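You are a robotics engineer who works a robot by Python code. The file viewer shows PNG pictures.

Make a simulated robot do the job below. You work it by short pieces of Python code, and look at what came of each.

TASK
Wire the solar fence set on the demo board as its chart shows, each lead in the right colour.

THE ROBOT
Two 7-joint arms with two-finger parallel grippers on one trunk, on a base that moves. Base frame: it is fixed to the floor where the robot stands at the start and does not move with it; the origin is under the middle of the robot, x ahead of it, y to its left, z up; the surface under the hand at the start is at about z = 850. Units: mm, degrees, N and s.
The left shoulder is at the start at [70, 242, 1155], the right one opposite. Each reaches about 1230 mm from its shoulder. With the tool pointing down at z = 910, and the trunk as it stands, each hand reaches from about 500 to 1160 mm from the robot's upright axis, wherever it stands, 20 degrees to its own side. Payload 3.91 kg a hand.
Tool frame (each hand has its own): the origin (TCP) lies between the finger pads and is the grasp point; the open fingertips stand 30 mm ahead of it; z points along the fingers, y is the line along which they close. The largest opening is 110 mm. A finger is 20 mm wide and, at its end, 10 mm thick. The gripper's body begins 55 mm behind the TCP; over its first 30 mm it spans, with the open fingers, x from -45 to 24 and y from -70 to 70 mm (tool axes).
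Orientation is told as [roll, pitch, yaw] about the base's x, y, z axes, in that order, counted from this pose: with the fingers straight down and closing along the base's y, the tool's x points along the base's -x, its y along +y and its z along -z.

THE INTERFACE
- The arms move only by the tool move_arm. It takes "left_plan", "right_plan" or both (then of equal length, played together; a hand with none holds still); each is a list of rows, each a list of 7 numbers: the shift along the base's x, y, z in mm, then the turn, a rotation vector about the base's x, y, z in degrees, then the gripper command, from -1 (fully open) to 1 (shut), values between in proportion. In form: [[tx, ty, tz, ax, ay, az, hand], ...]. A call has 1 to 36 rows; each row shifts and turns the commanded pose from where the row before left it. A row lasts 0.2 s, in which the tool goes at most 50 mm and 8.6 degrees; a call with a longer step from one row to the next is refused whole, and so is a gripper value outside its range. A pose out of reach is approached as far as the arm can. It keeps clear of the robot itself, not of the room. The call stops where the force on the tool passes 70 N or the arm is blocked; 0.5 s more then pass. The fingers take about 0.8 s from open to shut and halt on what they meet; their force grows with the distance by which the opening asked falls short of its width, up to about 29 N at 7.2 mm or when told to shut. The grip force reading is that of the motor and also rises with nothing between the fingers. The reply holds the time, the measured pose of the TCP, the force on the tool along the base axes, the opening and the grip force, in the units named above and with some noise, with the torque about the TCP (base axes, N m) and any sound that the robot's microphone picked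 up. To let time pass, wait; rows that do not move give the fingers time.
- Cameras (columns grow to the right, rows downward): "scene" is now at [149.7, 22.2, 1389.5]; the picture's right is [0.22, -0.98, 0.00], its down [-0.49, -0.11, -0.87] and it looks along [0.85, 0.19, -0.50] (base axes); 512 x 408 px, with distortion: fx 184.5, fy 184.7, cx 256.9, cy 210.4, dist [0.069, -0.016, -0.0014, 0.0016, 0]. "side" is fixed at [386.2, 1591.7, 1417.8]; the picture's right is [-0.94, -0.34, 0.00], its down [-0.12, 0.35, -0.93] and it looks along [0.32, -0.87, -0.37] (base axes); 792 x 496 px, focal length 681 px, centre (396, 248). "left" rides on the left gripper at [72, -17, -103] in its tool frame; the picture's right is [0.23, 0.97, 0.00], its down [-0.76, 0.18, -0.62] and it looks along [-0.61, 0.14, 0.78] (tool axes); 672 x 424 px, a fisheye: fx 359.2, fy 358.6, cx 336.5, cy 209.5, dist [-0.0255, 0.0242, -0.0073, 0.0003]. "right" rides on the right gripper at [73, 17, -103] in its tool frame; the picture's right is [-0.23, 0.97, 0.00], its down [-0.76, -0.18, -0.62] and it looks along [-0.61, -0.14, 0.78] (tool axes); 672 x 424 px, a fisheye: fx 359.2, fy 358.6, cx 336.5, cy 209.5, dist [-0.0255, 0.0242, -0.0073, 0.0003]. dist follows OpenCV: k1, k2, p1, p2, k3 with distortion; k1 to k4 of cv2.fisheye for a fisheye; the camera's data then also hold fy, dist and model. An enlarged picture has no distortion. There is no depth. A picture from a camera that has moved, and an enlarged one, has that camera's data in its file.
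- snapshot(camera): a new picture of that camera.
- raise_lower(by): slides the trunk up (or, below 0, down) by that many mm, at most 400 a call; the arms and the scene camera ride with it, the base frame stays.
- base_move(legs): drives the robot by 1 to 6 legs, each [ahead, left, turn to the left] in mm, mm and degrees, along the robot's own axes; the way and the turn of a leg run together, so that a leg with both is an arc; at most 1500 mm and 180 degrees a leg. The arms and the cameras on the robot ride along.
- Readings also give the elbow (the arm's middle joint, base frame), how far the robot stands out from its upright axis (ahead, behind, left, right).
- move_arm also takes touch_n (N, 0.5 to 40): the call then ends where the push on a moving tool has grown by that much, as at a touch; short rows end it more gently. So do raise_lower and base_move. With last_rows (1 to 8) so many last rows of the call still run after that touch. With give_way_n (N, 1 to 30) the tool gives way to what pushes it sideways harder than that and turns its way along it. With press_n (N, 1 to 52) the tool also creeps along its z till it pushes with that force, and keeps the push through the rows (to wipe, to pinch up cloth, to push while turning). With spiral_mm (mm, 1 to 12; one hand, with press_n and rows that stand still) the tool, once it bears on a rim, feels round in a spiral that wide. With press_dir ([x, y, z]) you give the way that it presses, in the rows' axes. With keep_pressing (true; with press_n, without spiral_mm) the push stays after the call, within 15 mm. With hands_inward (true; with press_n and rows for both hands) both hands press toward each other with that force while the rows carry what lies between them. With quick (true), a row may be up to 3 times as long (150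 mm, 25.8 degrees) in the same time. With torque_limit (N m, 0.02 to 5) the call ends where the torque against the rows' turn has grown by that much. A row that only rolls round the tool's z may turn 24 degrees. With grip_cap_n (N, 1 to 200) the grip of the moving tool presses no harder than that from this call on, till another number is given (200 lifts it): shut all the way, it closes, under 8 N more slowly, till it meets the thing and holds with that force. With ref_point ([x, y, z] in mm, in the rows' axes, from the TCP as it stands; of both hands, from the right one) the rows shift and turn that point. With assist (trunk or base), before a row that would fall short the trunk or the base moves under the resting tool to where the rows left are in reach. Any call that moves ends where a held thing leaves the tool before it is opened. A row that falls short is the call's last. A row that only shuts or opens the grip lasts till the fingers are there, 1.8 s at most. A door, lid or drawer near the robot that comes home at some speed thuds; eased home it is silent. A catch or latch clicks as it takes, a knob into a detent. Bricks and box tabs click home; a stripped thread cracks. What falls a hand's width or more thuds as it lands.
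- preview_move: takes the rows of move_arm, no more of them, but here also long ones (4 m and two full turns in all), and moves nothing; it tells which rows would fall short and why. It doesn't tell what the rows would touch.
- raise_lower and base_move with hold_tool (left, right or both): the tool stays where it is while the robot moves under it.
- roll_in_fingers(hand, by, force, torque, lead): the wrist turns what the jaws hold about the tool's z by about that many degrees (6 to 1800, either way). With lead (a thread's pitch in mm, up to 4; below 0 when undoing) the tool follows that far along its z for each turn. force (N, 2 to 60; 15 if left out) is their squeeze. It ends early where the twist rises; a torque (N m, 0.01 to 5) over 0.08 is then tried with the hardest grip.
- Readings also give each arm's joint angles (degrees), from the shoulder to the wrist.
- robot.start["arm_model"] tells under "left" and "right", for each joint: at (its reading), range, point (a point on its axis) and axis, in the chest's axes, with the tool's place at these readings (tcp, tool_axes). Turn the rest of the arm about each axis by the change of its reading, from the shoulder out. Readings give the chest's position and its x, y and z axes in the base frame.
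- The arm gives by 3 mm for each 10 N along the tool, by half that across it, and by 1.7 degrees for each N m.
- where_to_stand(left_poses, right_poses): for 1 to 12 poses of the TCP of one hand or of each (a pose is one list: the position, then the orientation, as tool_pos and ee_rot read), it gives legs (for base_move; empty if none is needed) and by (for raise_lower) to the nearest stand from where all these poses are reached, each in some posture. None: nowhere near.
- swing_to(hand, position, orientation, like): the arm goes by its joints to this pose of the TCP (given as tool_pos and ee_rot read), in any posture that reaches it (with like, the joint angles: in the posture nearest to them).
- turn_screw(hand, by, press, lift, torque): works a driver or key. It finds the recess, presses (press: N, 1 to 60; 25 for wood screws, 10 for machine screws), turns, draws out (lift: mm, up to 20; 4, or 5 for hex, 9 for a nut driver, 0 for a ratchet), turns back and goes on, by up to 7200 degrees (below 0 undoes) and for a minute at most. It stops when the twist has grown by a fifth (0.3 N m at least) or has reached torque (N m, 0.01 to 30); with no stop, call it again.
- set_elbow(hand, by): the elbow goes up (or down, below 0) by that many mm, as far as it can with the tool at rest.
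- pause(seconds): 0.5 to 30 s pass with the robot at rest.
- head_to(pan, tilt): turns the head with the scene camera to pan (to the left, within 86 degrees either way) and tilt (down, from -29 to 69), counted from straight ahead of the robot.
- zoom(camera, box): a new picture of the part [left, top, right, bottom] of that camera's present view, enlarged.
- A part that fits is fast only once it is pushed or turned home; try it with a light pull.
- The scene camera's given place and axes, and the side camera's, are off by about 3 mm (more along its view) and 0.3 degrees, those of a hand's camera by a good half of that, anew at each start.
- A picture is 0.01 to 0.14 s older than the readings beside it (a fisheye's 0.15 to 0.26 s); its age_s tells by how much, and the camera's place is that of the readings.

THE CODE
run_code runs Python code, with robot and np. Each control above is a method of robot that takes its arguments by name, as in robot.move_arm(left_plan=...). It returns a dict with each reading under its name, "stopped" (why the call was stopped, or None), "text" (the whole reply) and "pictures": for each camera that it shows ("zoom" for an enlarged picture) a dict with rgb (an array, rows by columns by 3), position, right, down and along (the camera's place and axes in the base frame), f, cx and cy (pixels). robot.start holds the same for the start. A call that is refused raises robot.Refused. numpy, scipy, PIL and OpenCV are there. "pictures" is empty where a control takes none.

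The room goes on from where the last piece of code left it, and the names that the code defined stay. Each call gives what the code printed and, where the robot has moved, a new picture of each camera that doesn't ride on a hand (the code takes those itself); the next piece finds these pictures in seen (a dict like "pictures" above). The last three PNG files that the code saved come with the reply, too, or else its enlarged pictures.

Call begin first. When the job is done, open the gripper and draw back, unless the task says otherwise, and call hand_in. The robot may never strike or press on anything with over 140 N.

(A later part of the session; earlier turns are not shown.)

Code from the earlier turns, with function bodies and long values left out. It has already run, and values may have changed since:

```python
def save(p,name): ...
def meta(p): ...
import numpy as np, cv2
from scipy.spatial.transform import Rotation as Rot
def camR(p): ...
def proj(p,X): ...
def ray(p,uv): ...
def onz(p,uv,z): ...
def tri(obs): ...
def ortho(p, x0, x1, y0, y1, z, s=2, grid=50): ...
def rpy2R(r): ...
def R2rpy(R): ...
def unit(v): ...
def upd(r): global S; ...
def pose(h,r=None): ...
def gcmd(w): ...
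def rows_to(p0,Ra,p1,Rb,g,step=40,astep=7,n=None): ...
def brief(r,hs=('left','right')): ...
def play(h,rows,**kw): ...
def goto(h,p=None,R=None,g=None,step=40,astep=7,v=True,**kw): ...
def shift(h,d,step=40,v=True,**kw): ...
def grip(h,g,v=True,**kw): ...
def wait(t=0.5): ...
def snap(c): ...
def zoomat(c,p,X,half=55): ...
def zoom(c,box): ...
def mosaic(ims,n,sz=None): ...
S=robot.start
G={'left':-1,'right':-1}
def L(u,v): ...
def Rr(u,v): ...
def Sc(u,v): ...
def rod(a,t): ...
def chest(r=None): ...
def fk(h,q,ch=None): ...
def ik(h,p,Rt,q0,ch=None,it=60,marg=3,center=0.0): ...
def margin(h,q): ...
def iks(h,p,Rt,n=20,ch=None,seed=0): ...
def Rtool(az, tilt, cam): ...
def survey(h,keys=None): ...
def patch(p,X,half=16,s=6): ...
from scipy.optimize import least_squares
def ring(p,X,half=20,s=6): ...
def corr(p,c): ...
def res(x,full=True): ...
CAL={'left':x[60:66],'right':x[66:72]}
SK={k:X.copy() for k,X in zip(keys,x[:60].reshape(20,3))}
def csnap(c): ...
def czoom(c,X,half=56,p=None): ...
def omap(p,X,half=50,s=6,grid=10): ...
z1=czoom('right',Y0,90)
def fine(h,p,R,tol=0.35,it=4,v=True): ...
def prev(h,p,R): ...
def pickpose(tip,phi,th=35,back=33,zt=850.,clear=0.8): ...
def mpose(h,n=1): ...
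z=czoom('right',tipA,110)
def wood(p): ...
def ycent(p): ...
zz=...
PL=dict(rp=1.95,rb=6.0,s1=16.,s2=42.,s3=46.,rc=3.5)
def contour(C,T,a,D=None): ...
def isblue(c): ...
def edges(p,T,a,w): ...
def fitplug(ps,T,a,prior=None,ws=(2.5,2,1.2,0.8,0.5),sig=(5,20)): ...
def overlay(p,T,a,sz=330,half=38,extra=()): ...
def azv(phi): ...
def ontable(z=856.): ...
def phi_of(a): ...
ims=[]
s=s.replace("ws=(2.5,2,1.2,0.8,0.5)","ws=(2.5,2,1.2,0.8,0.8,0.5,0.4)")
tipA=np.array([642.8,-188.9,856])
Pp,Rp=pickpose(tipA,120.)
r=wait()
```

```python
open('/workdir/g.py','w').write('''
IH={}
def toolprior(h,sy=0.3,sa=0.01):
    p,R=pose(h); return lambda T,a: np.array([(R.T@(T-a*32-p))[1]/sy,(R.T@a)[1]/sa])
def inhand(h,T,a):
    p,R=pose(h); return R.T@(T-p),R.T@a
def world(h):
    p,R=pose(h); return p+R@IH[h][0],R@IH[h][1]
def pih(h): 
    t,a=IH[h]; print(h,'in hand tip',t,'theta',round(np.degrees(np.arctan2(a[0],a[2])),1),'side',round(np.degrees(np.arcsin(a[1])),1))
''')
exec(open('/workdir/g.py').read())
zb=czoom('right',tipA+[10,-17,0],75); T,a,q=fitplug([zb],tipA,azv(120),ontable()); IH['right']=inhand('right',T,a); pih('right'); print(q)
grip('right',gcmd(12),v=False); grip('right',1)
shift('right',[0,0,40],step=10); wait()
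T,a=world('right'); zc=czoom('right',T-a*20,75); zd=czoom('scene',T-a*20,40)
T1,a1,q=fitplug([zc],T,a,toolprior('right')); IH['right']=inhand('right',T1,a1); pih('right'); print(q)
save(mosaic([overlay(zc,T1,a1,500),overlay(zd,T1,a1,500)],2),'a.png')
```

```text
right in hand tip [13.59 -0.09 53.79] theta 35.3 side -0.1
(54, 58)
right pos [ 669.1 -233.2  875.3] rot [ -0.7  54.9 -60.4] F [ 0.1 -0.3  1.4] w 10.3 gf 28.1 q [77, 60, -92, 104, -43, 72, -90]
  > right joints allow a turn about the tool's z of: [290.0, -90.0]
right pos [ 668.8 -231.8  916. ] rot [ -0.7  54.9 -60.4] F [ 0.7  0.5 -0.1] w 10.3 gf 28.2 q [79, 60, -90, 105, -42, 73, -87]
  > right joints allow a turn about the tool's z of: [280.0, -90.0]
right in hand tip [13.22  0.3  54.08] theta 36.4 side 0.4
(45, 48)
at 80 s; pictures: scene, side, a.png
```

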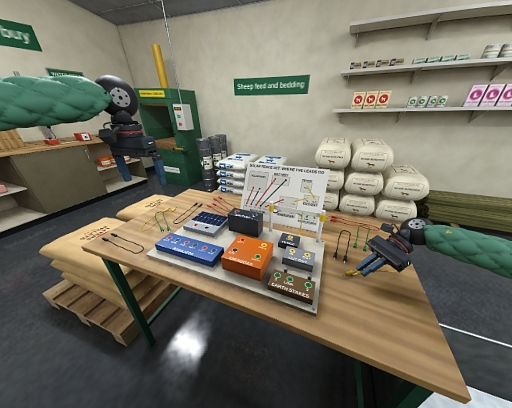

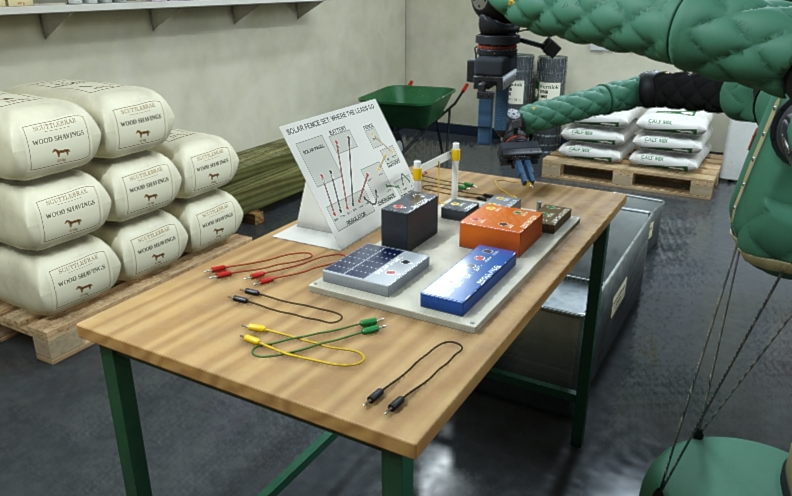

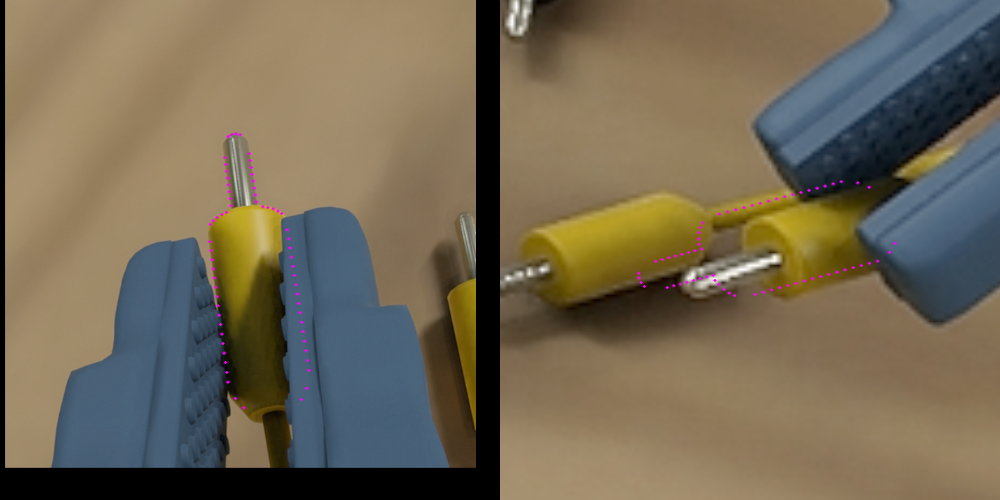

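```python
open('/workdir/n.py','w').write('''
def cur_rpy(h):
    return np.array(S[h+'_ee_rot'],float)
def rows_rpy(p0,e0,p1,e1,g,step=30,astep=6,n=None,ease=True):
    p0,e0,p1,e1=[np.asarray(v,float) for v in (p0,e0,p1,e1)]
    if n is None:
        ang=np.hypot(e1[2]-e0[2],np.hypot(*(e1-e0)[:2]))
        n=int(max(1,np.ceil(np.linalg.norm(p1-p0)/step),np.ceil(ang/astep)))
        if ease and n>2: n+=2
    w=np.ones(n)
    if ease and n>4: w[[0,-1]]=1/3; w[[1,-2]]=2/3
    t=np.r_[0,np.cumsum(w)]/w.sum(); rows=[]
    for i in range(n):
        Ra=rpy2R(e0+(e1-e0)*t[i]); Rb=rpy2R(e0+(e1-e0)*t[i+1])
        rows.append([*map(float,(p1-p0)*(t[i+1]-t[i])),*map(float,Rot.from_matrix(Rb@Ra.T).as_rotvec(degrees=True)),float(g)])
    return rows
def path(h,wps,step=30,astep=6):
    # wps: (pos or None, rpy or None); yaw goes the short way from the one before
    p0=pose(h)[0]; e0=cur_rpy(h); rows=[]
    for p,e in wps:
        p=p0 if p is None else np.asarray(p,float); e=e0.copy() if e is None else np.array(e,float)
        e[2]=e0[2]+(e[2]-e0[2]+180)%360-180
        rows+=rows_rpy(p0,e0,p,e,G[h],step,astep); p0,e0=p,e
    return rows
def check(h,wps):
    r=robot.preview_move(**{h+'_plan':path(h,wps,100,18)[:36]}); return r['text']
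def go(h,*wps,g=None,step=30,astep=6,v=True,force=False,**kw):
    if g is not None: G[h]=g
    t=check(h,wps)
    if 'every row is in reach' not in t:
        print('PREVIEW',t)
        if not force: raise RuntimeError('not in reach')
    r=play(h,path(h,wps,step,astep),**kw)
    if v or r['stopped']: brief(r,[h])
    if r['stopped'] and not kw.get('touch_n'): raise RuntimeError('stopped')
    return r
''')
exec(open('/workdir/n.py').read())
go('right',([680,-260,1150],[0,20,-30]))
save(mosaic([zoom('scene',[330,90,500,300]),zoom('side',[420,0,680,230])],2),'a.png')
go('right',([640,-200,1400],[0,-35,50]))
wait(2)
save(mosaic([zoom('scene',[300,60,500,260]),zoom('side',[420,0,680,230])],2),'b.png')
```

```text
right pos [ 680.5 -261.7 1150.1] rot [  0.3  20.2 -30.1] F [-0.2  0.4  0. ] w 10.7 gf 28.6 q [102, 55, -86, 106, -59, 102, -93]
  > right joints allow a turn about the tool's z of: [290.0, -80.0]
right pos [ 639.8 -200.  1400.2] rot [ -0.3 -35.5  50.3] F [-0.5 -0.1 -0.1] w 10.7 gf 28.3 q [111, 55, -66, 113, -71, 87, -164]
  > right joints allow a turn about the tool's z of: [360.0, -10.0]
at 91 s; pictures: scene, side, a.png, b.png
```

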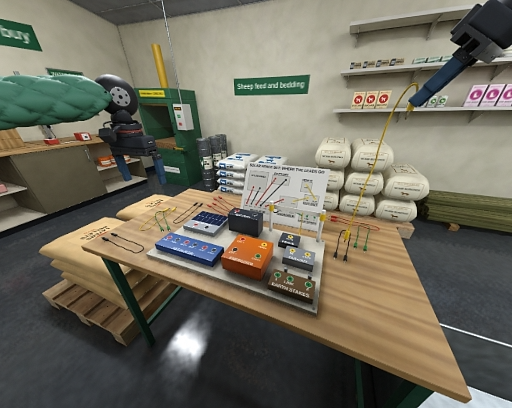

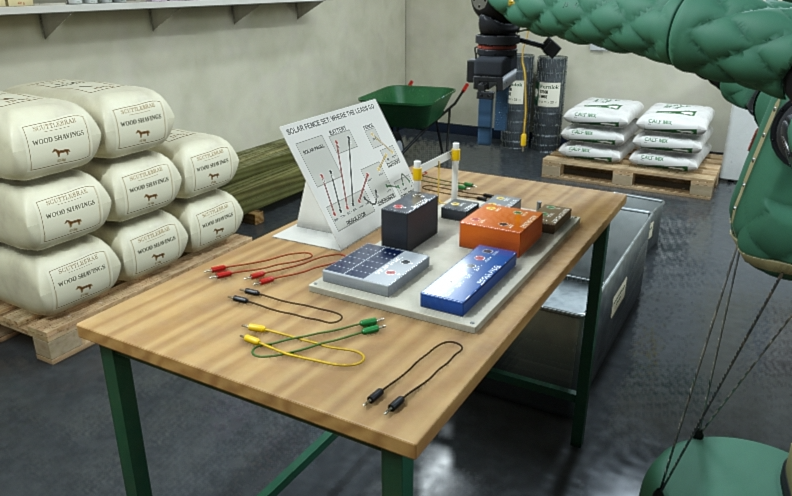

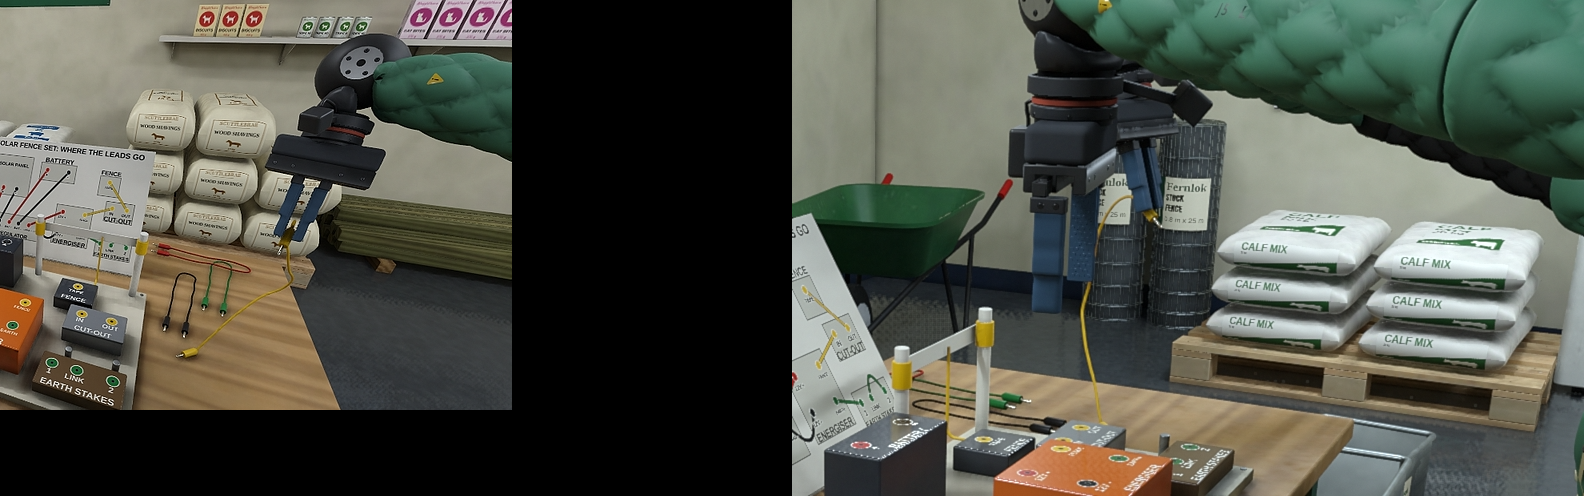

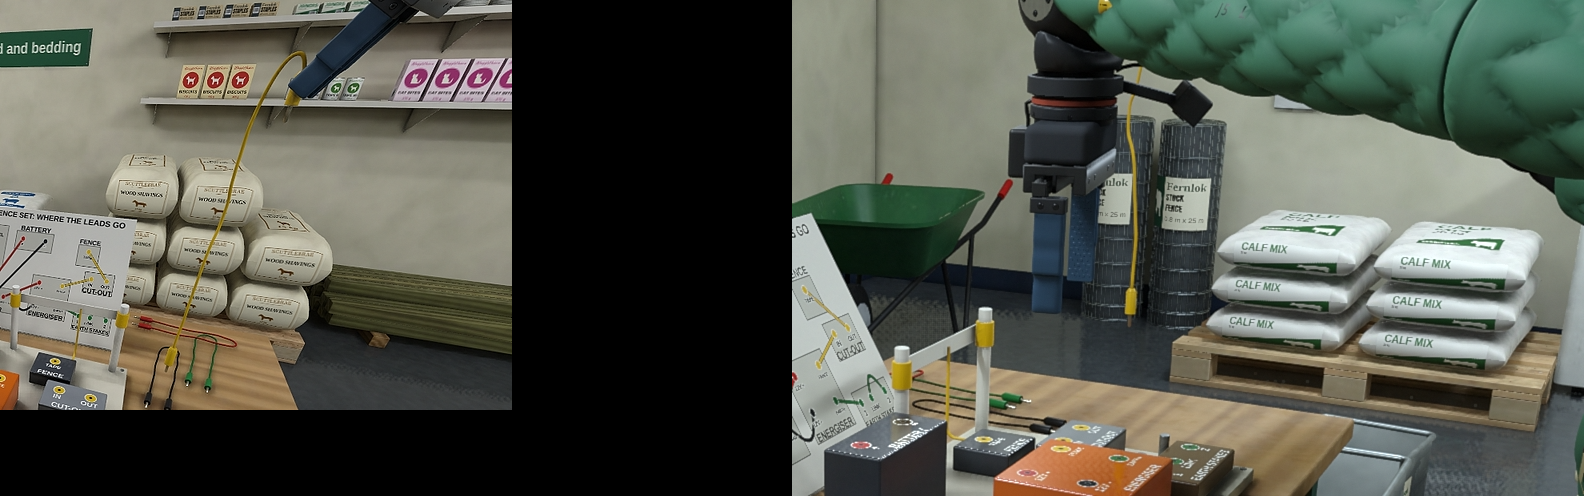

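```python
go('right',([640,-80,1420],[0,-35,50])); wait(2)
def calib_scene(c='scene',ks=None,half=32):
    p=snap(c); O=[]
    for k in ks or SK:
        z=zoomat(c,p,SK[k],half)
        if z is None: continue
        if c in CAL: o=ring(corr(z,CAL[c]),SK[k],half=22); zc=corr(z,CAL[c])
        else: o=ring(z,SK[k],half=26); zc=z
        if o: O.append((k,z,proj(zc,o[0])))
    f=lambda x: np.r_[np.concatenate([(proj(corr(z,x),SK[k])-uv)/z['f']*np.linalg.norm(SK[k]-z['position'])/0.3 for k,z,uv in O]),x/np.array([4,4,4,.4,.4,.4])]
    s=least_squares(f,np.zeros(6),method='lm'); print(len(O),[o[0] for o in O],s.x,(f(s.x)[:-6]*.3).std()); return s.x
CAL['scene']=calib_scene()
zs_=corr(zoom('scene',[270,150,370,250]),CAL['scene']); zd_=zoom('side',[440,60,570,190])
save(mosaic([zs_,zd_],2),'a.png')
```

```text
right pos [ 639.   -80.1 1420.2] rot [  0.2 -34.8  50. ] F [-0.5 -0.3 -0.2] w 10.7 gf 28.3 q [114, 44, -68, 111, -74, 85, -154]
  > right joints allow a turn about the tool's z of: [360.0, -20.0]
20 ['SOL+', 'SOL-', 'B+', 'B-', 'SUN+', 'SUN-', 'BAT+', 'LOAD-', '12V+', '12V-', 'FENCE', 'EARTH', 'IN', 'OUT', 'TAPE', 'BAT-', 'LOAD+', 'E1', 'LINK', 'E2'] [-3.01  2.92  4.55 -0.29 -0.21 -0.2 ] 0.11230562360705286
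at 97 s; pictures: scene, side, a.png
```

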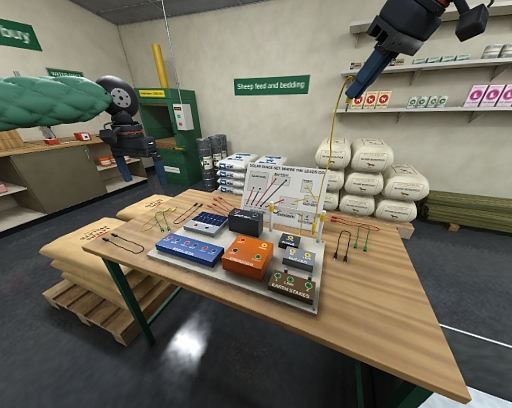

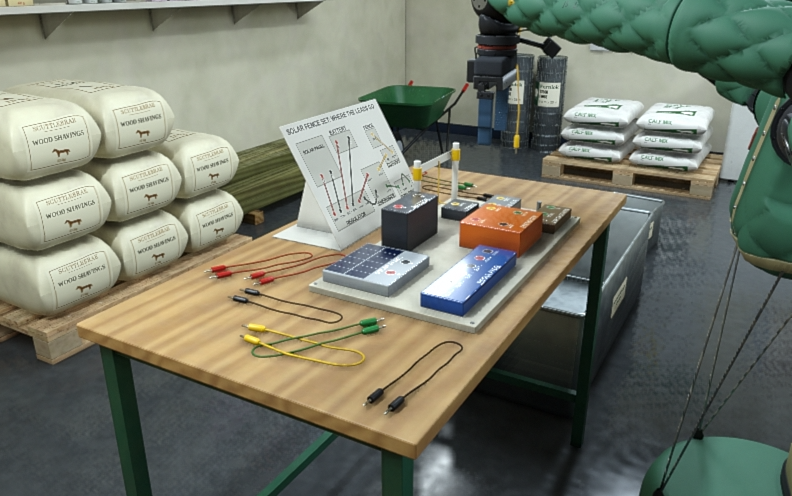

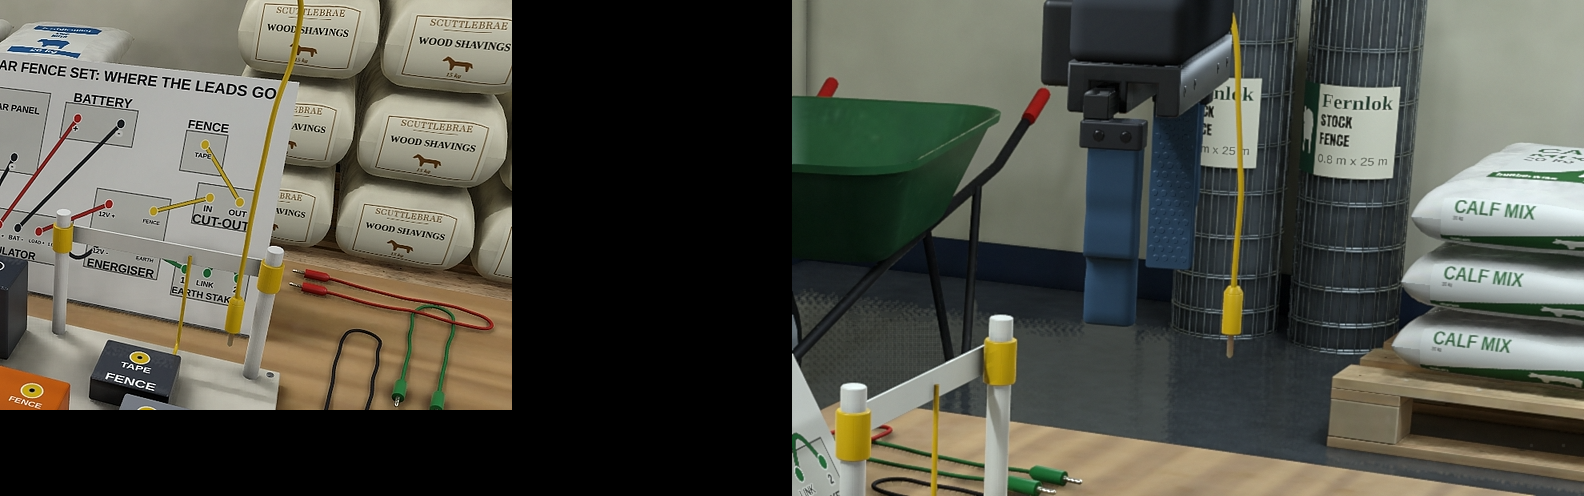

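```python
try: CAL['side']=calib_scene('side',half=45)
except Exception as e: print(e)
zd2=corr(zd_,CAL['side']) if 'side' in CAL else zd_
TB,e=tri([(zs_,(230,346)),(zd2,(438,357))]); print(TB,e)
DOWN=np.array([0,0,-1.])
def airpose(T,a,az,th=30,tip_tool=None):
    # tool pose with the plug axis a at angle th from the tool's z; tip at tip_tool
    R=Rtool(az,th,'low'); c=np.cross(DOWN,a); R=Rot.from_rotvec(c).as_matrix()@R
    at=np.array([np.sin(np.radians(th)),0,np.cos(np.radians(th))])
    tt=np.array([-3,0,21.])+at*33 if tip_tool is None else tip_tool
    return T-R@tt,R
Pg,Rg=airpose(TB,DOWN,-30); print(Pg,R2rpy(Rg))
go('left',(Pg-azv(-30)*80,R2rpy(Rg)),g=gcmd(44))
wait(1)
p=snap('left'); save(p,'a.png')
```

```text
14 ['SOL+', 'SOL-', 'B+', 'B-', 'LOAD-', '12V+', '12V-', 'FENCE', 'EARTH', 'OUT', 'TAPE', 'BAT-', 'LOAD+', 'E2'] [-3.9  -1.5  -1.61  0.11 -0.04 -0.02] 0.06177293619055208
[ 668.4   -48.85 1018.18] [0.02636831946635848, 0.026368319466329757]
[ 657.06  -42.3  1067.86] [ -0. -30. -30.]
left pos [ 587.4   -3.  1067.8] rot [  0.2 -29.9 -29.9] F [-0.3  0.5 -0.4] w 44.1 gf 0.1 q [-55, 147, 65, 134, 77, -57, 76]
  > left joints allow a turn about the tool's z of: [240.0, -100.0]
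at 103 s; pictures: scene, side, a.png
```

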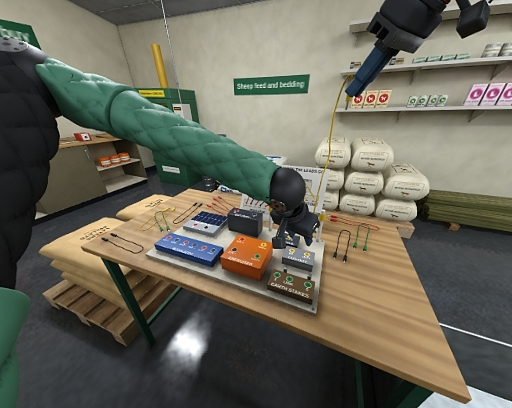

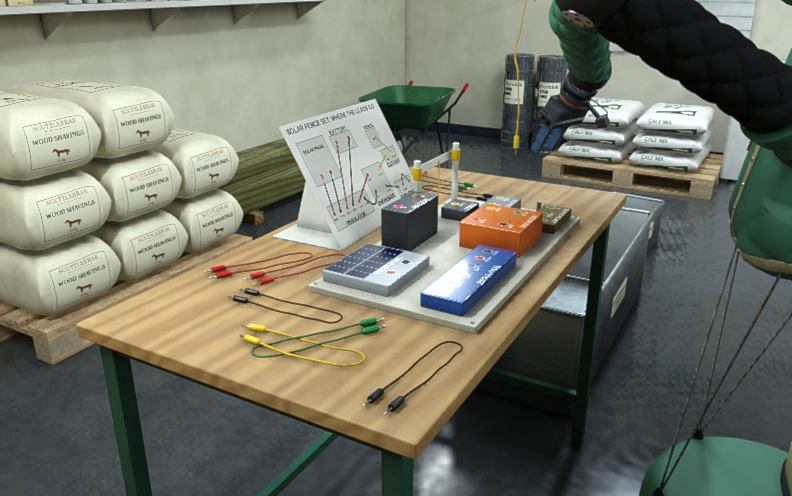

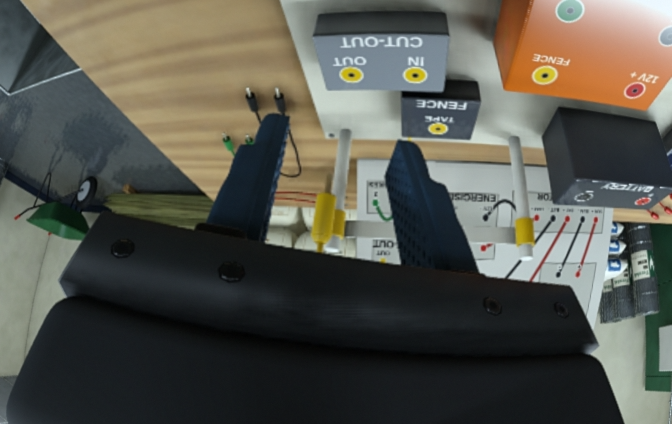

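```python
def look(cams,T,a,prior=None,sz=330,ws=(2.5,2,1.2,0.8,0.8,0.5,0.4),name='a.png',extra=(),**kw):
    zs=[czoom(c,T-a*20,{'scene':30,'side':42}.get(c,75)) for c in cams]; zs=[z for z in zs if z is not None]
    T1,a1,q=fitplug(zs,T,a,prior,ws=ws,**kw); print('fit',T1,a1,q)
    if name: save(mosaic([overlay(z,T1,a1,sz,extra=extra) for z in zs],len(zs)),name)
    return T1,a1,zs
TB,aB,zs=look(['left','side','scene'],TB,DOWN)
Pg,Rg=airpose(TB,aB,-30); print(Pg,R2rpy(Rg))
print(check('left',[(Pg,R2rpy(Rg)),(SK['TAPE']+[-12,7,80],[0,-30,-30]),(SK['TAPE']+[-12,7,30],[0,-30,-30])]))
```

```text
fit [ 668.93  -48.01 1017.55] [-0.02 -0.   -1.  ] (83, 105)
[ 658.58  -41.33 1067.43] [ -0.8  -29.08 -29.6 ]
left hand would fall short: row 1, 2, 3, 4 (row 1: joint 1, 2 at its end (1 is at the shoulder); short by 27.0 mm and 0.0 degrees; another posture of the arm reaches the last pose; with assist the robot looks for a place from which the rows are in reach)
at 103 s; pictures: scene, side, a.png
```

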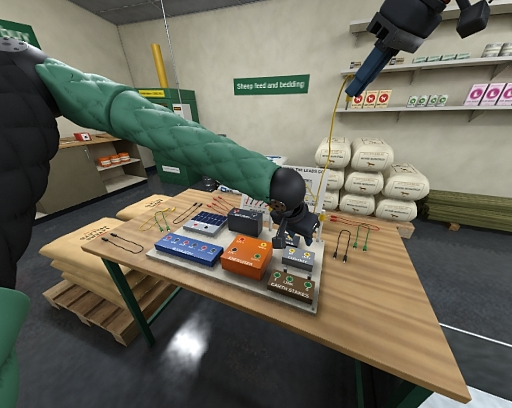

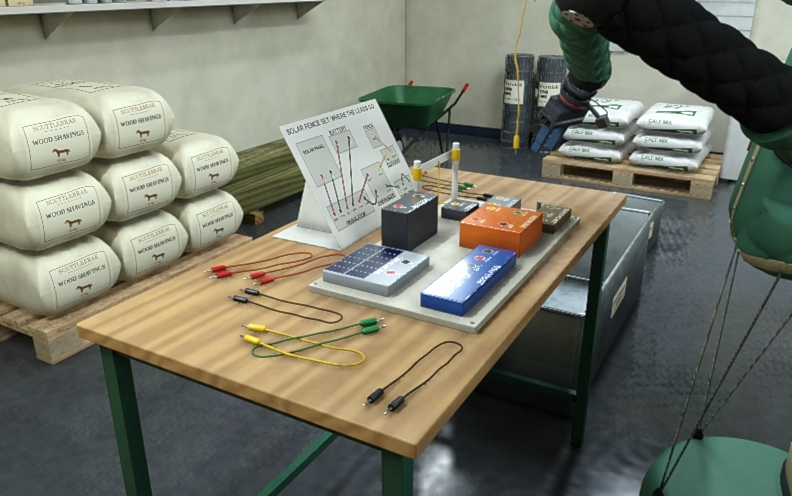

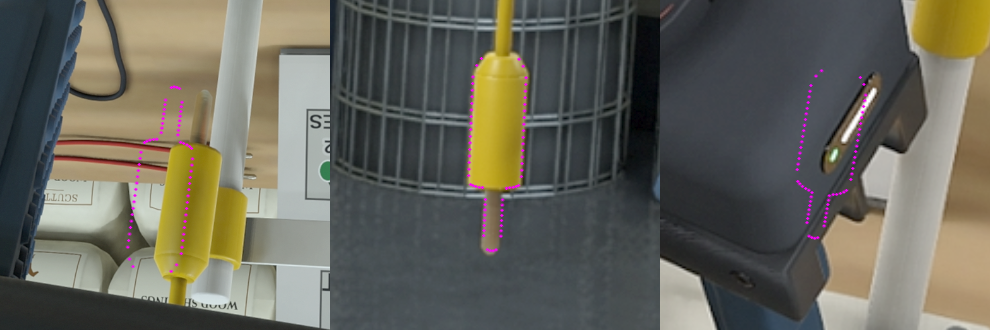

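```python
def sockcheck(c,ks):
    p=snap(c); out={}
    for k in ks:
        z=czoom(c,SK[k],56,p)
        o=ring(z,SK[k],half=26) if z is not None else None
        out[k]=None if o is None else (o[0]-SK[k])[:2].round(2)
    return out
print(sockcheck('left',['OUT','IN','TAPE','FENCE','12V+']))
TB2,e=tri([(zs[0],proj(zs[0],TB)),(zs[1],proj(zs[1],TB))]);
go('left',([600,380,1180],[0,-20,-30]))
for q in iks('left',np.array([600,380,1180.]),rpy2R([0,-20,-30]),n=25): print(q.round(),margin('left',q),fk('left',q)[2][3])
```

```text
{'OUT': array([2.04, 1.46]), 'IN': array([1.93, 1.65]), 'TAPE': array([2.56, 1.92]), 'FENCE': array([1.46, 1.93]), '12V+': array([1.36, 2.32])}
left pos [ 599.2  378.  1179.4] rot [  0. -20. -30.] F [0.7 0.5 0.3] w 44.1 gf 0.0 q [-40, 104, 61, 127, 104, -80, 19]
  > left joints allow a turn about the tool's z of: [190.0, -150.0]
[-13. 115.  26. 125. 112. -66.  14.] 18.550238301750184 [ 154.37  726.08 1385.32]
[  70.   72.  -41.  125.   95. -100.   22.] 15.46094728327671 [ 260.77  747.71 1116.7 ]
[  77.   74.  -49.  125.  -84.   96. -158.] 13.582005305162653 [ 249.53  753.09 1139.22]
[ 102.   77.  -77.  125.  -81.   89. -159.] 12.557380392169506 [ 222.74  760.54 1196.08]
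[ -3. 144.  -1. 125. -38.  39. 169.] 3.0 [ 125.54  560.75 1591.08]
[159. -20. 142. 125.  60.  55.  81.] 3.0 [ 283.36   78.68 1625.81]
[ 159.  -20.  142.  125. -120.  -55.  -99.] 3.0 [ 283.62   78.69 1625.7 ]
at 107 s; pictures: scene, side, 351_zoom.png, 352_zoom.png, 353_zoom.png
```

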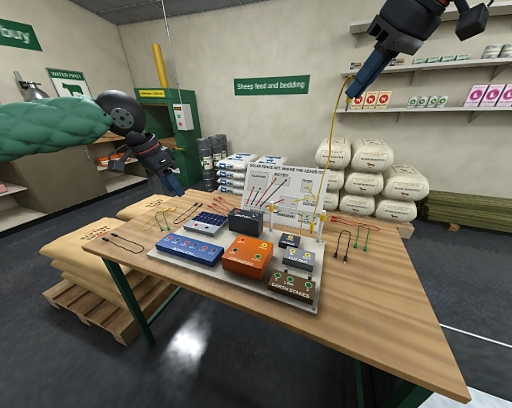

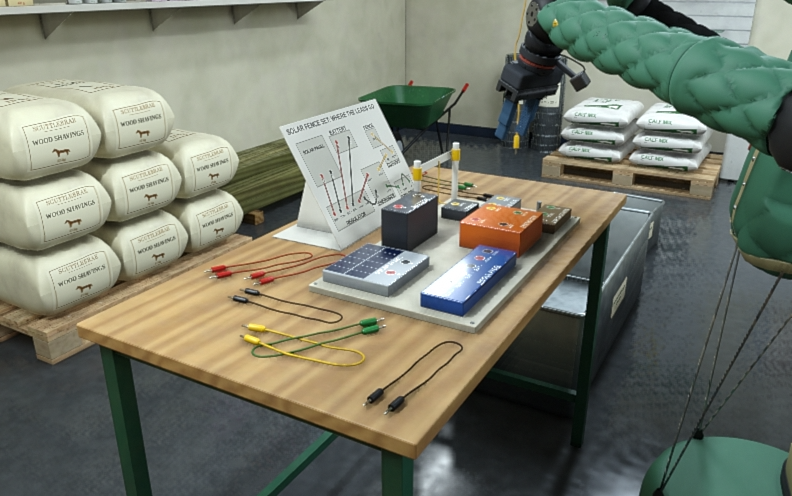

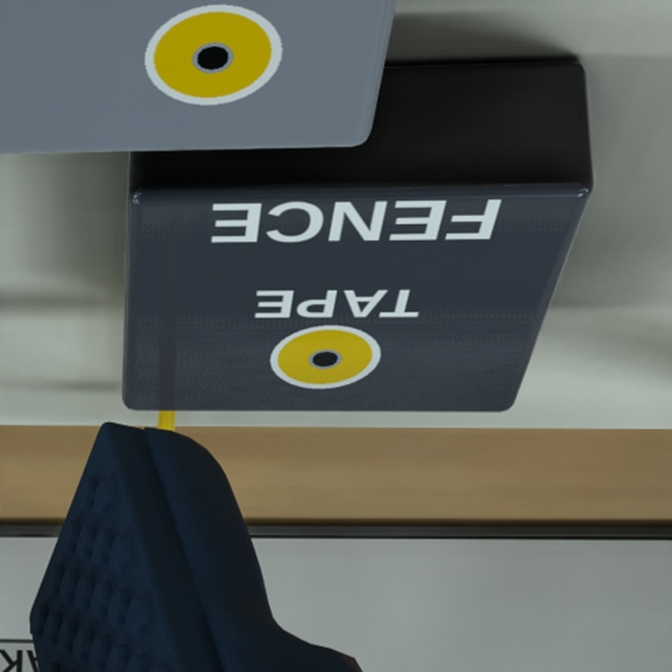

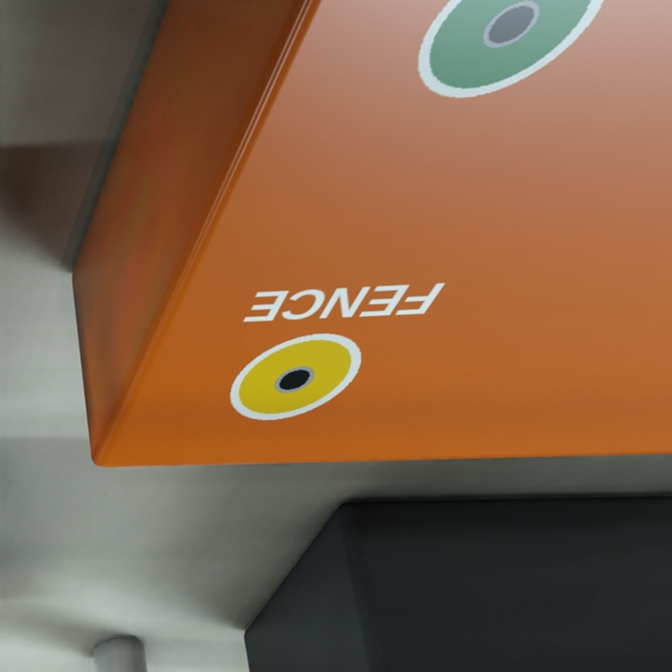

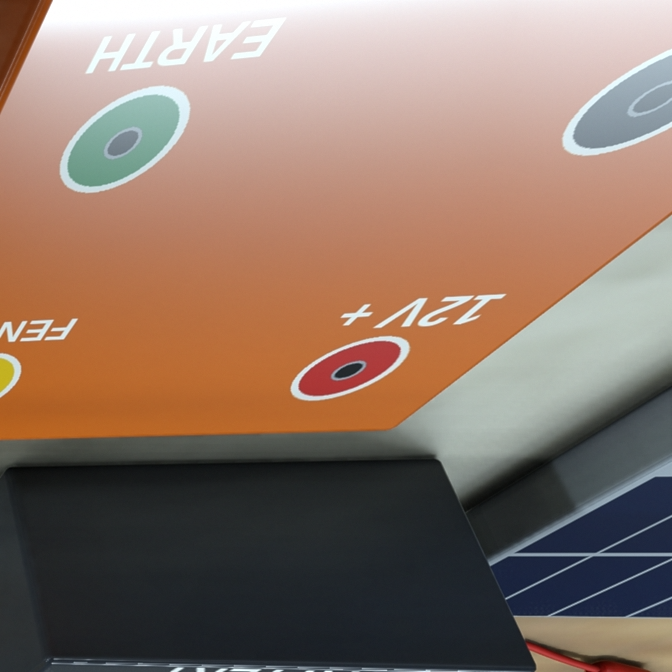

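```python
Pn=np.array([680,330,1200.]); q,e,a_=ik('left',Pn,rpy2R([0,-25,-30]),[102,70,-77,115,99,-89,21]); print(q,e,a_)
r=upd(robot.swing_to(hand='left',position=Pn.tolist(),orientation=[0,-25,-30],like=q.tolist())); brief(r,['left'])
open('/workdir/s.py','w').write('''
def coarse(p,T,a,rng=12):
    P,N,K=contour(p['position'],T,a); uv=proj(p,P); dn=proj(p,P+N)-uv; sc=np.linalg.norm(dn,axis=1); dn/=sc[:,None]; s=np.median(sc)
    lg=np.log(cv2.GaussianBlur(p['rgb'].astype(np.float32),(0,0),max(1,0.35*s))+12)
    gx=cv2.Sobel(lg,cv2.CV_32F,1,0)/8*s; gy=cv2.Sobel(lg,cv2.CV_32F,0,1)/8*s
    t=np.arange(-rng,rng+.01,0.3)*s; DU,DV=np.meshgrid(t,t); Sc_=np.zeros(DU.shape)
    for q,n,k in zip(uv,dn,K):
        mx=(q[0]+DU).astype(np.float32); my=(q[1]+DV).astype(np.float32)
        d=cv2.remap(gx,mx,my,cv2.INTER_LINEAR)*n[0]+cv2.remap(gy,mx,my,cv2.INTER_LINEAR)*n[1]
        g=np.linalg.norm(d,axis=2)+1.5*np.linalg.norm(d-d.mean(2,keepdims=True),axis=2)
        Sc_+=np.minimum(g,0.8)*{0:0.5,1:1,2:2,3:1,4:1.5}[k]
    i=np.unravel_index(Sc_.argmax(),Sc_.shape); R=camR(p); zc=(T-a*25-p['position'])@R[2]
    dd=(R[0]*DU[i]+R[1]*DV[i])/p['f']*zc; v=unit(T-a*25-p['position'])
    return T+dd-v*(dd@v)
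def look(cams,T,a,prior=None,sz=330,ws=(1.5,1.2,0.8,0.8,0.5,0.4),name='a.png',extra=(),rng=10,**kw):
    zs=[czoom(c,T-a*20,{'scene':30,'side':42}.get(c,75)) for c in cams]; zs=[z for z in zs if z is not None]
    if rng:
        Ts=[coarse(z,T,a,rng) for z in zs]
        if len(zs)>1: T,e=tri([(z,proj(z,t)) for z,t in zip(zs,Ts)]); print('tri miss',np.array(e))
        else: T=Ts[0]
    T1,a1,q=fitplug(zs,T,a,prior,ws=ws,**kw); print('fit',T1,a1,q)
    if name: save(mosaic([overlay(z,T1,a1,sz,extra=extra) for z in zs],len(zs)),name)
    return T1,a1,zs
''')
exec(open('/workdir/s.py').read())
go('left',(Pg-azv(-30)*60,[0,-30,-30])); wait(1)
print(sockcheck('left',['OUT','IN','TAPE','FENCE','12V+']))
TB,aB,zs=look(['left','side'],TB,DOWN)
```

```text
[101.04  67.66 -77.37 118.4   95.37 -84.78  22.49] 0.004939861375169415 0.0004445379568020892
left pos [ 679.6  329.8 1199.5] rot [  0.2 -25.  -30. ] F [ 0.   1.4 -0.2] w 44.1 gf 0.0 q [109, 68, -85, 120, 97, -83, 23]
left pos [ 606.6  -10.8 1067.1] rot [ -0.1 -30.1 -30.2] F [-0.1 -0.1  0.3] w 44.1 gf 0.1 q [101, 37, -91, 132, 72, -76, 68]
  > left joints allow a turn about the tool's z of: [250.0, -110.0]
{'OUT': array([ 2.57, -0.04]), 'IN': array([2.58, 0.4 ]), 'TAPE': array([3.52, 0.62]), 'FENCE': array([2.04, 1.13]), '12V+': array([1.9 , 1.72])}
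tri miss [1.17 1.17]
fit [ 668.35  -39.36 1018.91] [ 0.01  0.   -1.  ] (107, 122)
at 122 s; pictures: scene, side, a.png
```

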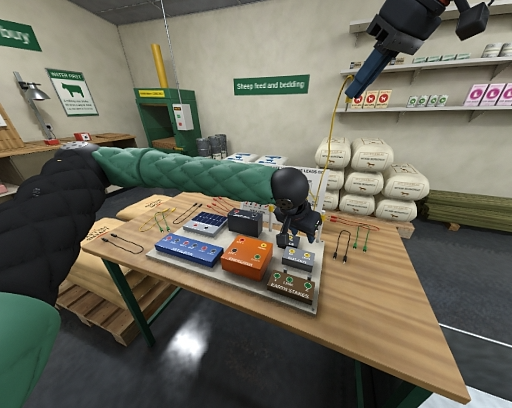

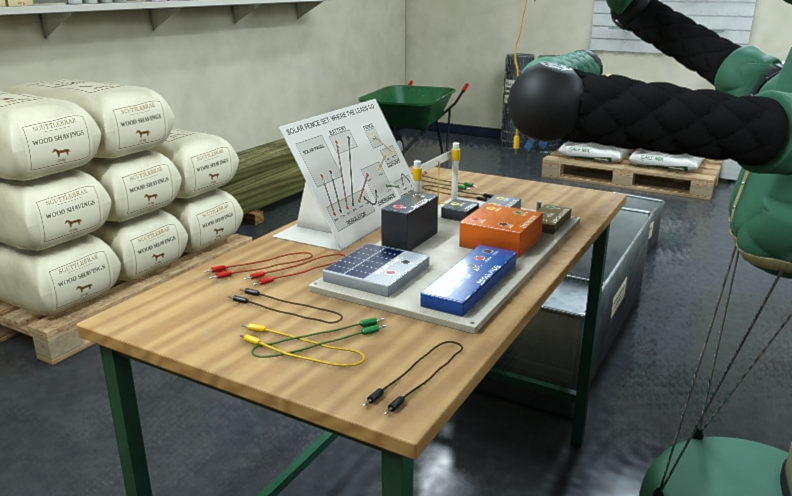

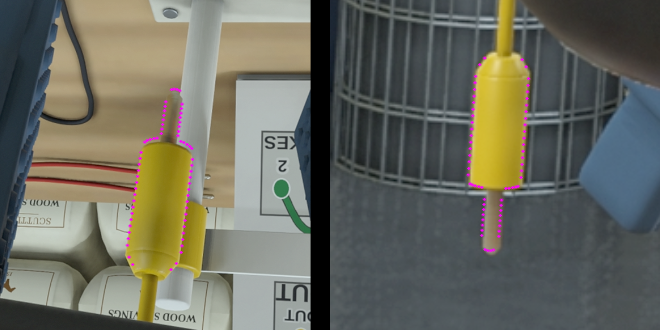

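```python
for i in range(10):
    r=wait(0.5+0.1*(i%3)); z=czoom('left',TB+[0,0,20],75); T=coarse(z,TB,DOWN); T,a,q=fitplug([z],T,DOWN,ws=(1.5,1,.8,.5,.4)); print(r['time'],T,a,q)
save(overlay(z,T,a),'a.png')
```

```text
122.7 [ 668.98  -39.6  1019.21] [-0.05  0.03 -1.  ] (61, 65)
123.3 [ 669.93  -39.99 1019.04] [-0.01  0.01 -1.  ] (58, 66)
124.0 [ 668.83  -39.35 1019.23] [-0.04  0.03 -1.  ] (60, 66)
124.5 [ 669.08  -39.63 1019.14] [-0.05  0.03 -1.  ] (59, 66)
125.1 [ 668.77  -39.34 1019.32] [-0.05  0.03 -1.  ] (61, 66)
125.8 [ 668.84  -39.35 1019.31] [-0.04  0.03 -1.  ] (54, 66)
126.3 [ 668.98  -39.39 1019.22] [-0.05  0.03 -1.  ] (53, 66)
127.0 [ 670.02  -40.02 1019.18] [-0.01  0.01 -1.  ] (59, 64)
127.7 [ 669.14  -39.69 1019.09] [-0.05  0.03 -1.  ] (61, 65)
128.2 [ 668.93  -39.61 1019.2 ] [-0.05  0.03 -1.  ] (59, 65)
at 128 s; pictures: scene, side, a.png
```

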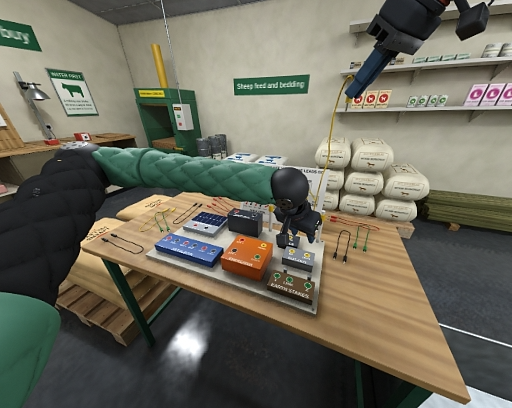

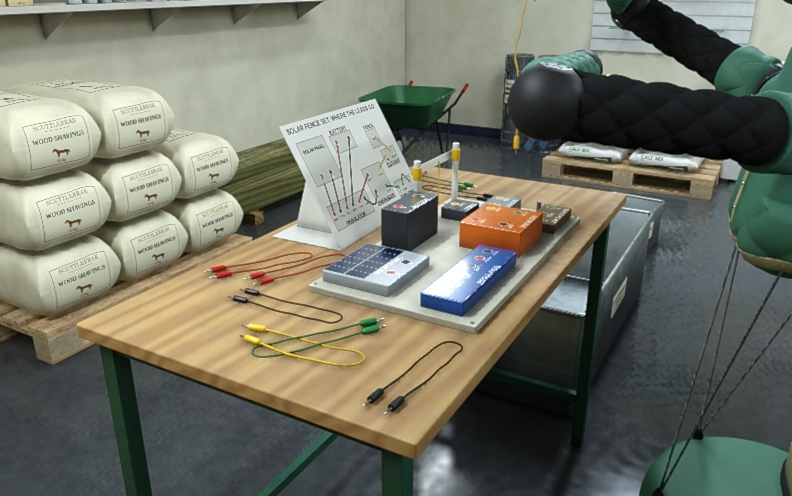

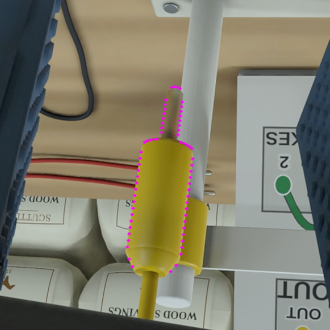

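```python
def airpose(T,a,az,th=30):
    R=Rtool(az,th,'low'); c=np.cross(DOWN,a); R=Rot.from_rotvec(c).as_matrix()@R
    at=np.array([np.sin(np.radians(th)),0,np.cos(np.radians(th))])
    tt=np.array([-2,0,24.])+at*33
    return T-R@tt,R
TB=np.array([669.2,-39.6,1019.2]); Pg,Rg=airpose(TB,DOWN,-30)
go('left',(Pg,R2rpy(Rg)),step=15); wait(0.5)
TB,aB,zs=look(['left'],TB,DOWN,name=None); IH['left']=inhand('left',TB,aB); pih('left')
i1=overlay(zs[0],TB,aB,440)
t_=IH['left'][0]; want=Rg.T@(TB-Pg); want=np.array([14.5,0,52.6]); d=pose('left')[1]@(t_-want); print(d)
if np.linalg.norm(d)>1.5: shift('left',d,v=False)
grip('left',gcmd(20),v=False); grip('left',gcmd(12),v=False); grip('left',1); wait()
IH['left']=(want,IH['left'][1]); T,a=world('left')
T,a,zs=look(['left'],T,a,toolprior('left'),name=None,rng=4); IH['left']=inhand('left',T,a); pih('left')
save(mosaic([i1,overlay(zs[0],T,a,440)],2),'a.png')
```

```text
left pos [ 658.   -32.4 1072.5] rot [ -0.1 -30.1 -30.2] F [-0.7 -0.4 -0.2] w 44.1 gf 0.1 q [101, 34, -91, 125, 73, -74, 64]
  > left joints allow a turn about the tool's z of: [240.0, -110.0]
fit [ 671.66  -41.37 1017.02] [-0.03  0.02 -1.  ] (65, 65)
left in hand tip [14.18 -0.93 56.49] theta 32.1 side 0.6
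[ 1.45 -1.93 -3.2 ]
left pos [ 659.3  -35.2 1068.2] rot [  0.  -29.9 -30.2] F [ 0.5  1.  -0.5] w 10.6 gf 28.9 q [101, 34, -92, 124, 73, -74, 64]
  > left joints allow a turn about the tool's z of: [240.0, -110.0]
fit [ 668.88  -40.36 1018.22] [-0.02  0.02 -1.  ] (50, 50)
left in hand tip [15.49  0.35 48.75] theta 31.7 side 0.3
at 135 s; pictures: scene, side, a.png
```

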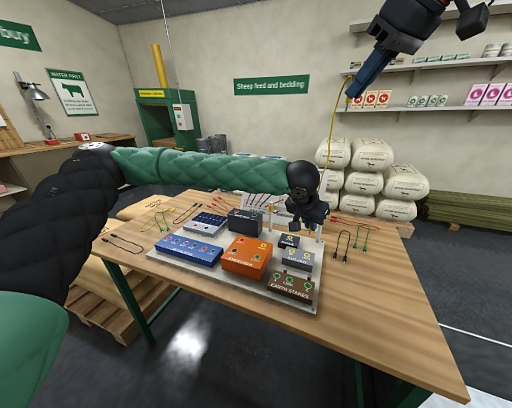

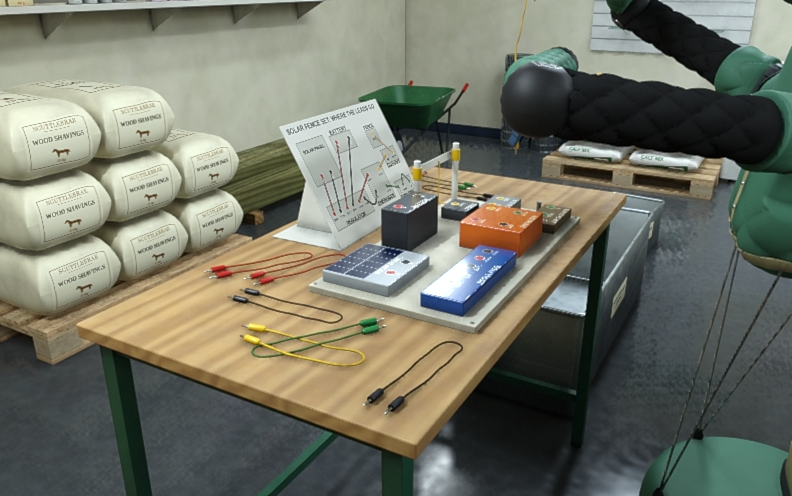

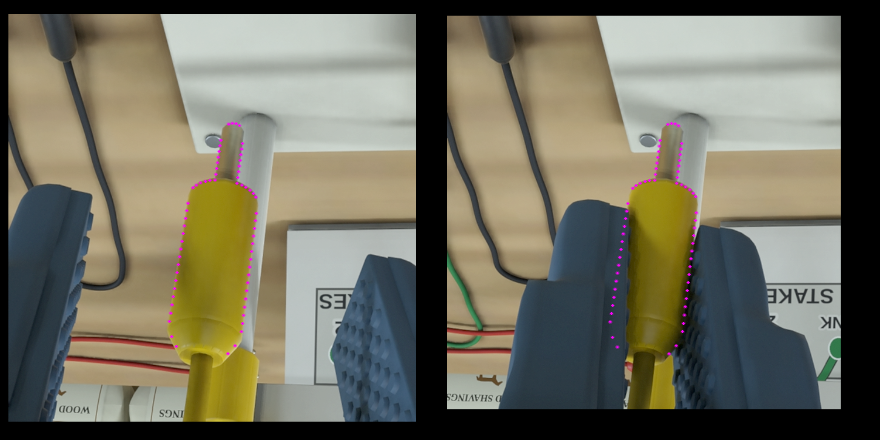

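```python
s=open('/workdir/f.py').read()
s=s.replace("j=g2.argmax(1); I=np.arange(len(P))","""j=g2.argmax(1); I=np.arange(len(P))
    lin=(pr/255.)**1.5; gl=np.zeros(pr.shape[:2]); gl[:,3:-3]=np.linalg.norm(lin[:,6:]-lin[:,:-6],axis=2)
    j=(gl*(np.abs(np.arange(len(t))[None]-j[:,None])<=4)).argmax(1)""")
open('/workdir/f.py','w').write(s); exec(s)
for z in (zs[0],): 
    T2,a2,q=fitplug([z],T,a,toolprior('left'),ws=(1,.8,.5,.4,.4)); print(inhand('left',T2,a2),q)
T2,a2,q=fitplug([zb],tipA,azv(120),ws=(1.5,1,.8,.5,.4,.4)); print(T2,a2,q)
T2,a2,q=fitplug([zz],tipA,azv(120),ws=(1.5,1,.8,.5,.4,.4)); print(T2,a2,q)
def inspose(h,X,az):
    t,a=IH[h]; th=np.degrees(np.arctan2(a[0],a[2])); R=Rtool(az,th,'low'); aw=R@a
    R=Rot.from_rotvec(np.cross(aw,DOWN)).as_matrix()@R
    return np.asarray(X)-R@t,R2rpy(R)
go('right',([650,-220,1130],[0,-35,50]))
P_,e_=inspose('left',SK['TAPE']+[0,0,25],-25); print(P_,e_)
go('left',(P_+[0,0,50],e_),(P_,e_)); wait()
p=snap('left'); save(p,'a.png')
```

```text
(array([15.51,  0.4 , 48.8 ]), array([0.52, 0.01, 0.86])) (44, 50)
[ 642.82 -189.35  858.02] [-0.51  0.86  0.01] (65, 66)
[ 643.52 -189.76  858.37] [-0.5   0.86  0.01] (58, 58)
right pos [ 648.8 -218.5 1130.5] rot [  0.1 -34.9  50. ] F [ 0.9  0.  -0.2] w 10.7 gf 28.6 q [93, 66, -76, 128, -87, 68, -165]
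  > right joints allow a turn about the tool's z of: [330.0, 0.0]
[788.64  24.7  970.29] [ -0.39 -31.73 -24.8 ]
left pos [788.4  24.5 969.6] rot [ -0.4 -31.4 -24.6] F [ 0.4 -0.7  0.1] w 10.6 gf 28.8 q [94, 37, -96, 112, 65, -66, 57]
  > left joints allow a turn about the tool's z of: [250.0, -180.0]
at 141 s; pictures: scene, side, a.png
```

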